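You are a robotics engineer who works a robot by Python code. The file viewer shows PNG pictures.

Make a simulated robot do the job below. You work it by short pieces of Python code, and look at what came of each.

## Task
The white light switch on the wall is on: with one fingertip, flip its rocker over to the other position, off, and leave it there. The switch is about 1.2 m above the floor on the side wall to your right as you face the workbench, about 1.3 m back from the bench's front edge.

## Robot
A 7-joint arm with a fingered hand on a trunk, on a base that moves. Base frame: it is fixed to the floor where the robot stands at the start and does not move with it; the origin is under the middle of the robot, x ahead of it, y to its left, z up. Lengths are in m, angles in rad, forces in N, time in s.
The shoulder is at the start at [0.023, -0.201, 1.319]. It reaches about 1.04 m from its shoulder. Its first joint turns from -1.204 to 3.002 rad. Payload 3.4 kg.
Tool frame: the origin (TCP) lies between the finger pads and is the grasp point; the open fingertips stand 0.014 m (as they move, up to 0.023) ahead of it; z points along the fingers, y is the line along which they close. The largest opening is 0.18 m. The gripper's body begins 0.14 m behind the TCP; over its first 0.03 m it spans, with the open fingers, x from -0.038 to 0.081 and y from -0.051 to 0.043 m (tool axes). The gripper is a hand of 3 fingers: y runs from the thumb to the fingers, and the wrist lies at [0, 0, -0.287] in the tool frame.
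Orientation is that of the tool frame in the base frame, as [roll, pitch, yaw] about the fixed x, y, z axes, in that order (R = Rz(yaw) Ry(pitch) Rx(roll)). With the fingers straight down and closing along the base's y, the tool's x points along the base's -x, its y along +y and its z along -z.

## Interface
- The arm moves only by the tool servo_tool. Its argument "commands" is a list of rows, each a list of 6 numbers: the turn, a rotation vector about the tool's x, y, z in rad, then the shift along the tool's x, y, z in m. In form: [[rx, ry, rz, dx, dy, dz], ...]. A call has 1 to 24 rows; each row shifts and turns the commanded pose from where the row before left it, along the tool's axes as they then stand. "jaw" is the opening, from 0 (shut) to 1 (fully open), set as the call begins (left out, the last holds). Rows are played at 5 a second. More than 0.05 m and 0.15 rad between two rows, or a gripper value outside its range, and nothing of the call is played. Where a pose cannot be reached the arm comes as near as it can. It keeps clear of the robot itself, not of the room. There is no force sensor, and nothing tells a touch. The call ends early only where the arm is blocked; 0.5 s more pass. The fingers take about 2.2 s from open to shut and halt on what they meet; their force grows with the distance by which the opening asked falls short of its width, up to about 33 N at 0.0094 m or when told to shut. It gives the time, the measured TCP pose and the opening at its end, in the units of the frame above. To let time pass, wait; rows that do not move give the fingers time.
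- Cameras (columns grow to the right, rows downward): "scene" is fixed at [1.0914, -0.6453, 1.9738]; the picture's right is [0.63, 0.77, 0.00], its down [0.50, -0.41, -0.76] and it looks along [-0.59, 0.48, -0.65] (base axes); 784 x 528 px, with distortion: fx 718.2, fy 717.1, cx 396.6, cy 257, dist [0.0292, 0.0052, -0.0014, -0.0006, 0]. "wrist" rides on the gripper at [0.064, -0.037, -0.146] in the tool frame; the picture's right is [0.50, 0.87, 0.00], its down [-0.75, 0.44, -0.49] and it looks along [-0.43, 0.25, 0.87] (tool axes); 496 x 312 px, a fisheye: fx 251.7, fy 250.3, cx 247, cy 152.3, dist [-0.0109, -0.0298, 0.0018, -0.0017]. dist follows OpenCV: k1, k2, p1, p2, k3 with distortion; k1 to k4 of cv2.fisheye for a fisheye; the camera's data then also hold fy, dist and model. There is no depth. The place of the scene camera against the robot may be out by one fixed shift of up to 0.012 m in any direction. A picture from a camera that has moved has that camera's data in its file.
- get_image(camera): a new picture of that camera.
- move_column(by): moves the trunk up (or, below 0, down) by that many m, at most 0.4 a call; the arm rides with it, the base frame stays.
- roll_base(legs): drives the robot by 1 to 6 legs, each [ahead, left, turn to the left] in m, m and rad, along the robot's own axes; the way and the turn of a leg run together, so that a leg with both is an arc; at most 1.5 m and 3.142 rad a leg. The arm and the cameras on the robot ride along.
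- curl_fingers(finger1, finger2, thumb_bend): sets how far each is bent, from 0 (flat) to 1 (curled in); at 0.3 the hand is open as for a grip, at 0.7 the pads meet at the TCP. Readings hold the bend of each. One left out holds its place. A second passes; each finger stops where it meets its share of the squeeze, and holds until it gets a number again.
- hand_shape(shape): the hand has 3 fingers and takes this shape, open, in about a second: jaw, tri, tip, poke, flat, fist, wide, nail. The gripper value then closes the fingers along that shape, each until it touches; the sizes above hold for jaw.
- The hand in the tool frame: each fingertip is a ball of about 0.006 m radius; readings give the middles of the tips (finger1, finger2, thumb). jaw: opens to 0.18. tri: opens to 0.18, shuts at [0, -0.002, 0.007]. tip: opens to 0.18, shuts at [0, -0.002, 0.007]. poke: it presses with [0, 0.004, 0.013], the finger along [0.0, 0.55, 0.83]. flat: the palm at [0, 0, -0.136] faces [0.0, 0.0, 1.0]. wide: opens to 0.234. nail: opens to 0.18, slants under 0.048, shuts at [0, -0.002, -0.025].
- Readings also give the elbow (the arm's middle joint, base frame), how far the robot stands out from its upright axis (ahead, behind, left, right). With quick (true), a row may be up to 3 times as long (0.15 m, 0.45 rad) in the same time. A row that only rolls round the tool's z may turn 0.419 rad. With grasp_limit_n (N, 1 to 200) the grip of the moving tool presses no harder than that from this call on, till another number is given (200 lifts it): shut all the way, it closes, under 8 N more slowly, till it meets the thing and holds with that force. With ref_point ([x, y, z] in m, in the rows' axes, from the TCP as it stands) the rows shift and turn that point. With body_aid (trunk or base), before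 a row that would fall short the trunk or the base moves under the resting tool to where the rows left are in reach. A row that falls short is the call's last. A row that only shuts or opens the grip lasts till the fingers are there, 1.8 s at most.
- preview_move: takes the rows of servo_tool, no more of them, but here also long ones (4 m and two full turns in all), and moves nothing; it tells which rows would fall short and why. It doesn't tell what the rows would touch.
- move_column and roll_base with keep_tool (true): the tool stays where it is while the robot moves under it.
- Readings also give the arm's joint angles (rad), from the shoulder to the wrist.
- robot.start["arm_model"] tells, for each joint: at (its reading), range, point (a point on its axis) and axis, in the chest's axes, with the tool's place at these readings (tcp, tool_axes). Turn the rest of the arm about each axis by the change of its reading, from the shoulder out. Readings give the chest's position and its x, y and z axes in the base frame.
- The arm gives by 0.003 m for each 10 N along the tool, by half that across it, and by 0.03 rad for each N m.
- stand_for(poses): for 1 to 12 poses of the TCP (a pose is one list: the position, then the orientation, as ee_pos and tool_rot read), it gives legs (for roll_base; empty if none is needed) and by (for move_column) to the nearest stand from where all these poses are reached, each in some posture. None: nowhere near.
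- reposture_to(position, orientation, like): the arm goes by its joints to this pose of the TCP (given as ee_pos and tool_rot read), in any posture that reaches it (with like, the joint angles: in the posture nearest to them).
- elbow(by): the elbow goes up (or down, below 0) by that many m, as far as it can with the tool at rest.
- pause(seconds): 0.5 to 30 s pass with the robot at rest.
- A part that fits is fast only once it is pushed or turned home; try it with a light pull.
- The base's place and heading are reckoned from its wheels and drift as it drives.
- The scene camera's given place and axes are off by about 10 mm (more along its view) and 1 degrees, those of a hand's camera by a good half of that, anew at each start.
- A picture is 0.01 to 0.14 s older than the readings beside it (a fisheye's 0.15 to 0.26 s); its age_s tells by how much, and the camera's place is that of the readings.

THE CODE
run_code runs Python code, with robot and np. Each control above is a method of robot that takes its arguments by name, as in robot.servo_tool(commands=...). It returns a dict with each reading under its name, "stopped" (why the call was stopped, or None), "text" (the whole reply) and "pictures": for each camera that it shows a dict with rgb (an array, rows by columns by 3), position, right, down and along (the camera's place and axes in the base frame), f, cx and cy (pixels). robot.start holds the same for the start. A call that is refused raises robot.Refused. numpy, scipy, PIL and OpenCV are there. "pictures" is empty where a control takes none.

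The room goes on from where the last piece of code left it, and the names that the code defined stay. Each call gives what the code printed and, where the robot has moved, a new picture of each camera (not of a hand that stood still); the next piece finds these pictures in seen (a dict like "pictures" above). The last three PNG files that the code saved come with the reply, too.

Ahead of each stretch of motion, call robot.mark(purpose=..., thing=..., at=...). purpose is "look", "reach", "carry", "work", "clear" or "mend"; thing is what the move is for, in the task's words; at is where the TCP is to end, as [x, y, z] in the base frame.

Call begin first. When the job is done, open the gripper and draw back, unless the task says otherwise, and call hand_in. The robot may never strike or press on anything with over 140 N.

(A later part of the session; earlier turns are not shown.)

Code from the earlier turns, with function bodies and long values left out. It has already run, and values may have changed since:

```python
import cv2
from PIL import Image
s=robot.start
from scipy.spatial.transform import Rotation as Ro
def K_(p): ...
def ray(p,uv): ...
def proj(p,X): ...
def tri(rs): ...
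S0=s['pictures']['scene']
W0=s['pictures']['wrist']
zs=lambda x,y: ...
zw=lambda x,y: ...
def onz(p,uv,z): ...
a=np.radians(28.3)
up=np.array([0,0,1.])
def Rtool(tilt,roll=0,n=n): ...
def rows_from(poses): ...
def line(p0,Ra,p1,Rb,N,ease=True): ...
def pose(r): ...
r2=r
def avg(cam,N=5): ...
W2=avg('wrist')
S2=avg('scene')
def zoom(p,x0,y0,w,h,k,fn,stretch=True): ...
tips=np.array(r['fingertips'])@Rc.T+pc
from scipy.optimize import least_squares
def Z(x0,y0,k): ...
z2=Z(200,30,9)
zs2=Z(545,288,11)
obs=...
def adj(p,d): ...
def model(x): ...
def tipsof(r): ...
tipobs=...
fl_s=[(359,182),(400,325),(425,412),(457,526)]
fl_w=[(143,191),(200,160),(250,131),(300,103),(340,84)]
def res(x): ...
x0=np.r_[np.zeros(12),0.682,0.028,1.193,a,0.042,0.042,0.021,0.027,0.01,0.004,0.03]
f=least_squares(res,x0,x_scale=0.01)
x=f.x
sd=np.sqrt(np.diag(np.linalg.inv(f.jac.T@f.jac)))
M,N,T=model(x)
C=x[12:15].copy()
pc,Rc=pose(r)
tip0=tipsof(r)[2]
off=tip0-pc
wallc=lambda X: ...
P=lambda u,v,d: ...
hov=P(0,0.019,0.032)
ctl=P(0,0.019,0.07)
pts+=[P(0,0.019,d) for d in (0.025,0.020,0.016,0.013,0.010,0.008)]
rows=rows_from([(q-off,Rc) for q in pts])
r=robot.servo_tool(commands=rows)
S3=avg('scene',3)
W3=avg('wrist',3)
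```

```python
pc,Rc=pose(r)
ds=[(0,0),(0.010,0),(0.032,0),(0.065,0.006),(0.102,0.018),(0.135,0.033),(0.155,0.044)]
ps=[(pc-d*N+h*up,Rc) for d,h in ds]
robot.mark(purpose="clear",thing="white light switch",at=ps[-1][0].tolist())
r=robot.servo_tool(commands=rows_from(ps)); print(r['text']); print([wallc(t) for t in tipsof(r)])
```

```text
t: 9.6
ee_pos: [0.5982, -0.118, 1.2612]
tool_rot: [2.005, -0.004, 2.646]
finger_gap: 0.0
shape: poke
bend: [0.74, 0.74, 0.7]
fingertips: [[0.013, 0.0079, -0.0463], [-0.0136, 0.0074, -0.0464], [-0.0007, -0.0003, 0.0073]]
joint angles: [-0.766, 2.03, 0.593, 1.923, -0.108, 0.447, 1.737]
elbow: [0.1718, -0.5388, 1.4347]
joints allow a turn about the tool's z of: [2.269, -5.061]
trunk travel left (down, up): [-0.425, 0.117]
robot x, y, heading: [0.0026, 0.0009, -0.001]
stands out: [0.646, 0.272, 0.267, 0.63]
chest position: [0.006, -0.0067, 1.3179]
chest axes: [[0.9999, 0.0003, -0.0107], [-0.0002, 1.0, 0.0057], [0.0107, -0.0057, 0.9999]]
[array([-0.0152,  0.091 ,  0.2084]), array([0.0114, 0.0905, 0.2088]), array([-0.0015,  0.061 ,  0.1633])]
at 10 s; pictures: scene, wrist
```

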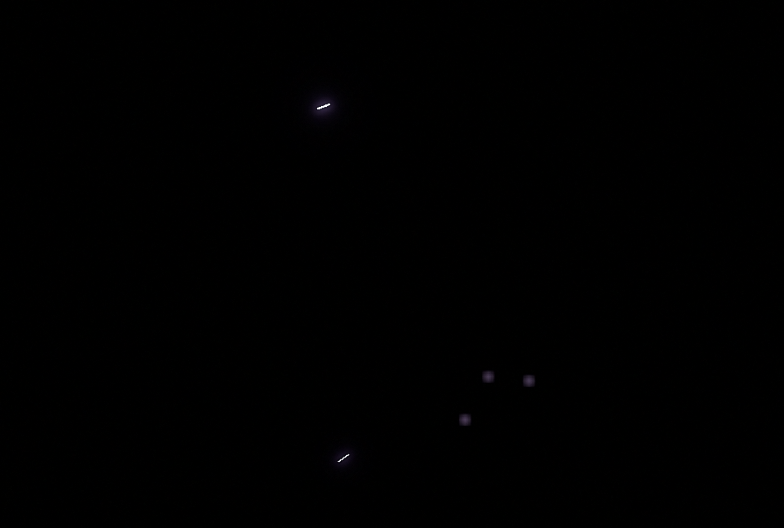

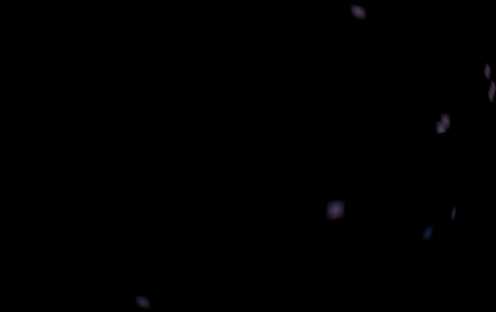

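```python
robot.mark(purpose="clear",thing="white light switch",at=r['ee_pos'])
r=robot.hand_shape(shape="jaw"); print(r['text']); print([wallc(t) for t in tipsof(r)])
S4=avg('scene',8)
print('mean brightness before/after',S2['rgb'].mean(),S4['rgb'].mean(), 'at switch',S4['rgb'][300:375,558:592].mean())
Image.fromarray(np.clip(cv2.GaussianBlur(S4['rgb'],(0,0),1.0)*60,0,255).astype(np.uint8)).save('a.png')
```

```text
t: 10.5
ee_pos: [0.5985, -0.1178, 1.2615]
tool_rot: [2.009, -0.003, 2.645]
finger_gap: 0.1788
shape: jaw
bend: [0.3, 0.3, 0.29]
fingertips: [[0.0825, 0.0484, 0.0075], [-0.0827, 0.0487, 0.007], [-0.0002, -0.0955, 0.0082]]
joint angles: [-0.764, 2.033, 0.592, 1.92, -0.11, 0.45, 1.738]
elbow: [0.1731, -0.5376, 1.4328]
trunk travel left (down, up): [-0.425, 0.117]
robot x, y, heading: [0.0026, 0.0009, -0.001]
stands out: [0.695, 0.272, 0.267, 0.629]
chest position: [0.0064, -0.0063, 1.3179]
chest axes: [[0.9999, 0.0, -0.011], [0.0001, 1.0, 0.0054], [0.011, -0.0054, 0.9999]]
[array([-0.0842,  0.1055,  0.1417]), array([0.0809, 0.1055, 0.1429]), array([-0.0022, -0.0253,  0.2025])]
mean brightness before/after 112.14619440579263 0.3959553281539889 at switch 0.257156862745098
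at 10 s; pictures: scene, wrist, a.png
```

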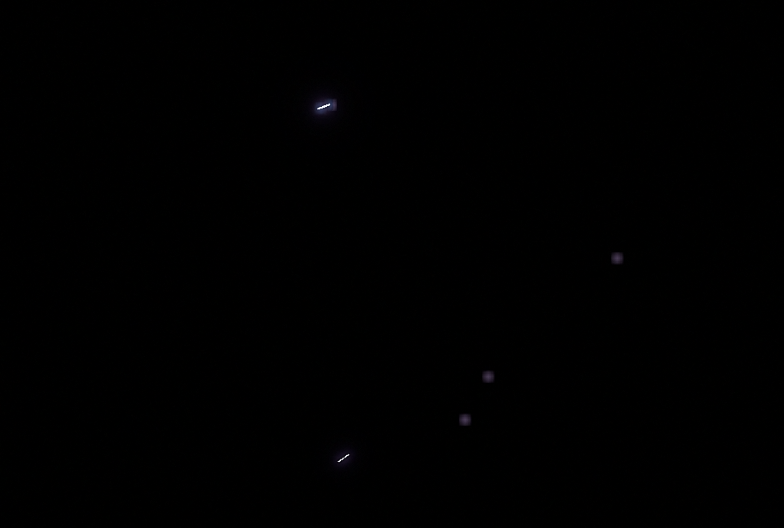

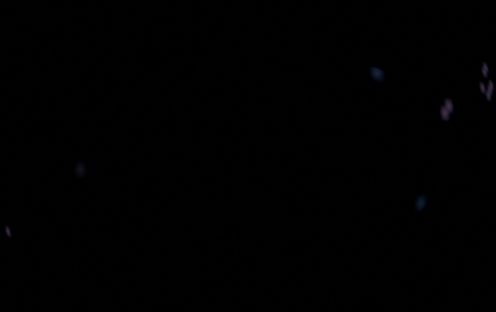

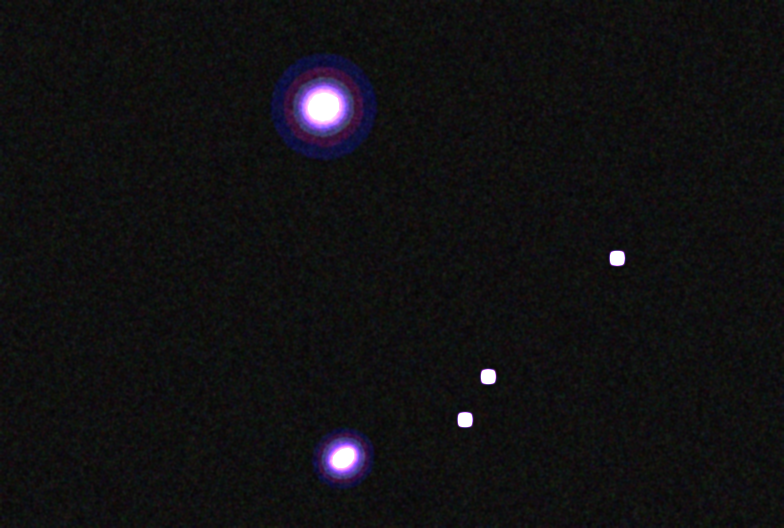

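Request:
hand_in()

```text
Handed in.
```

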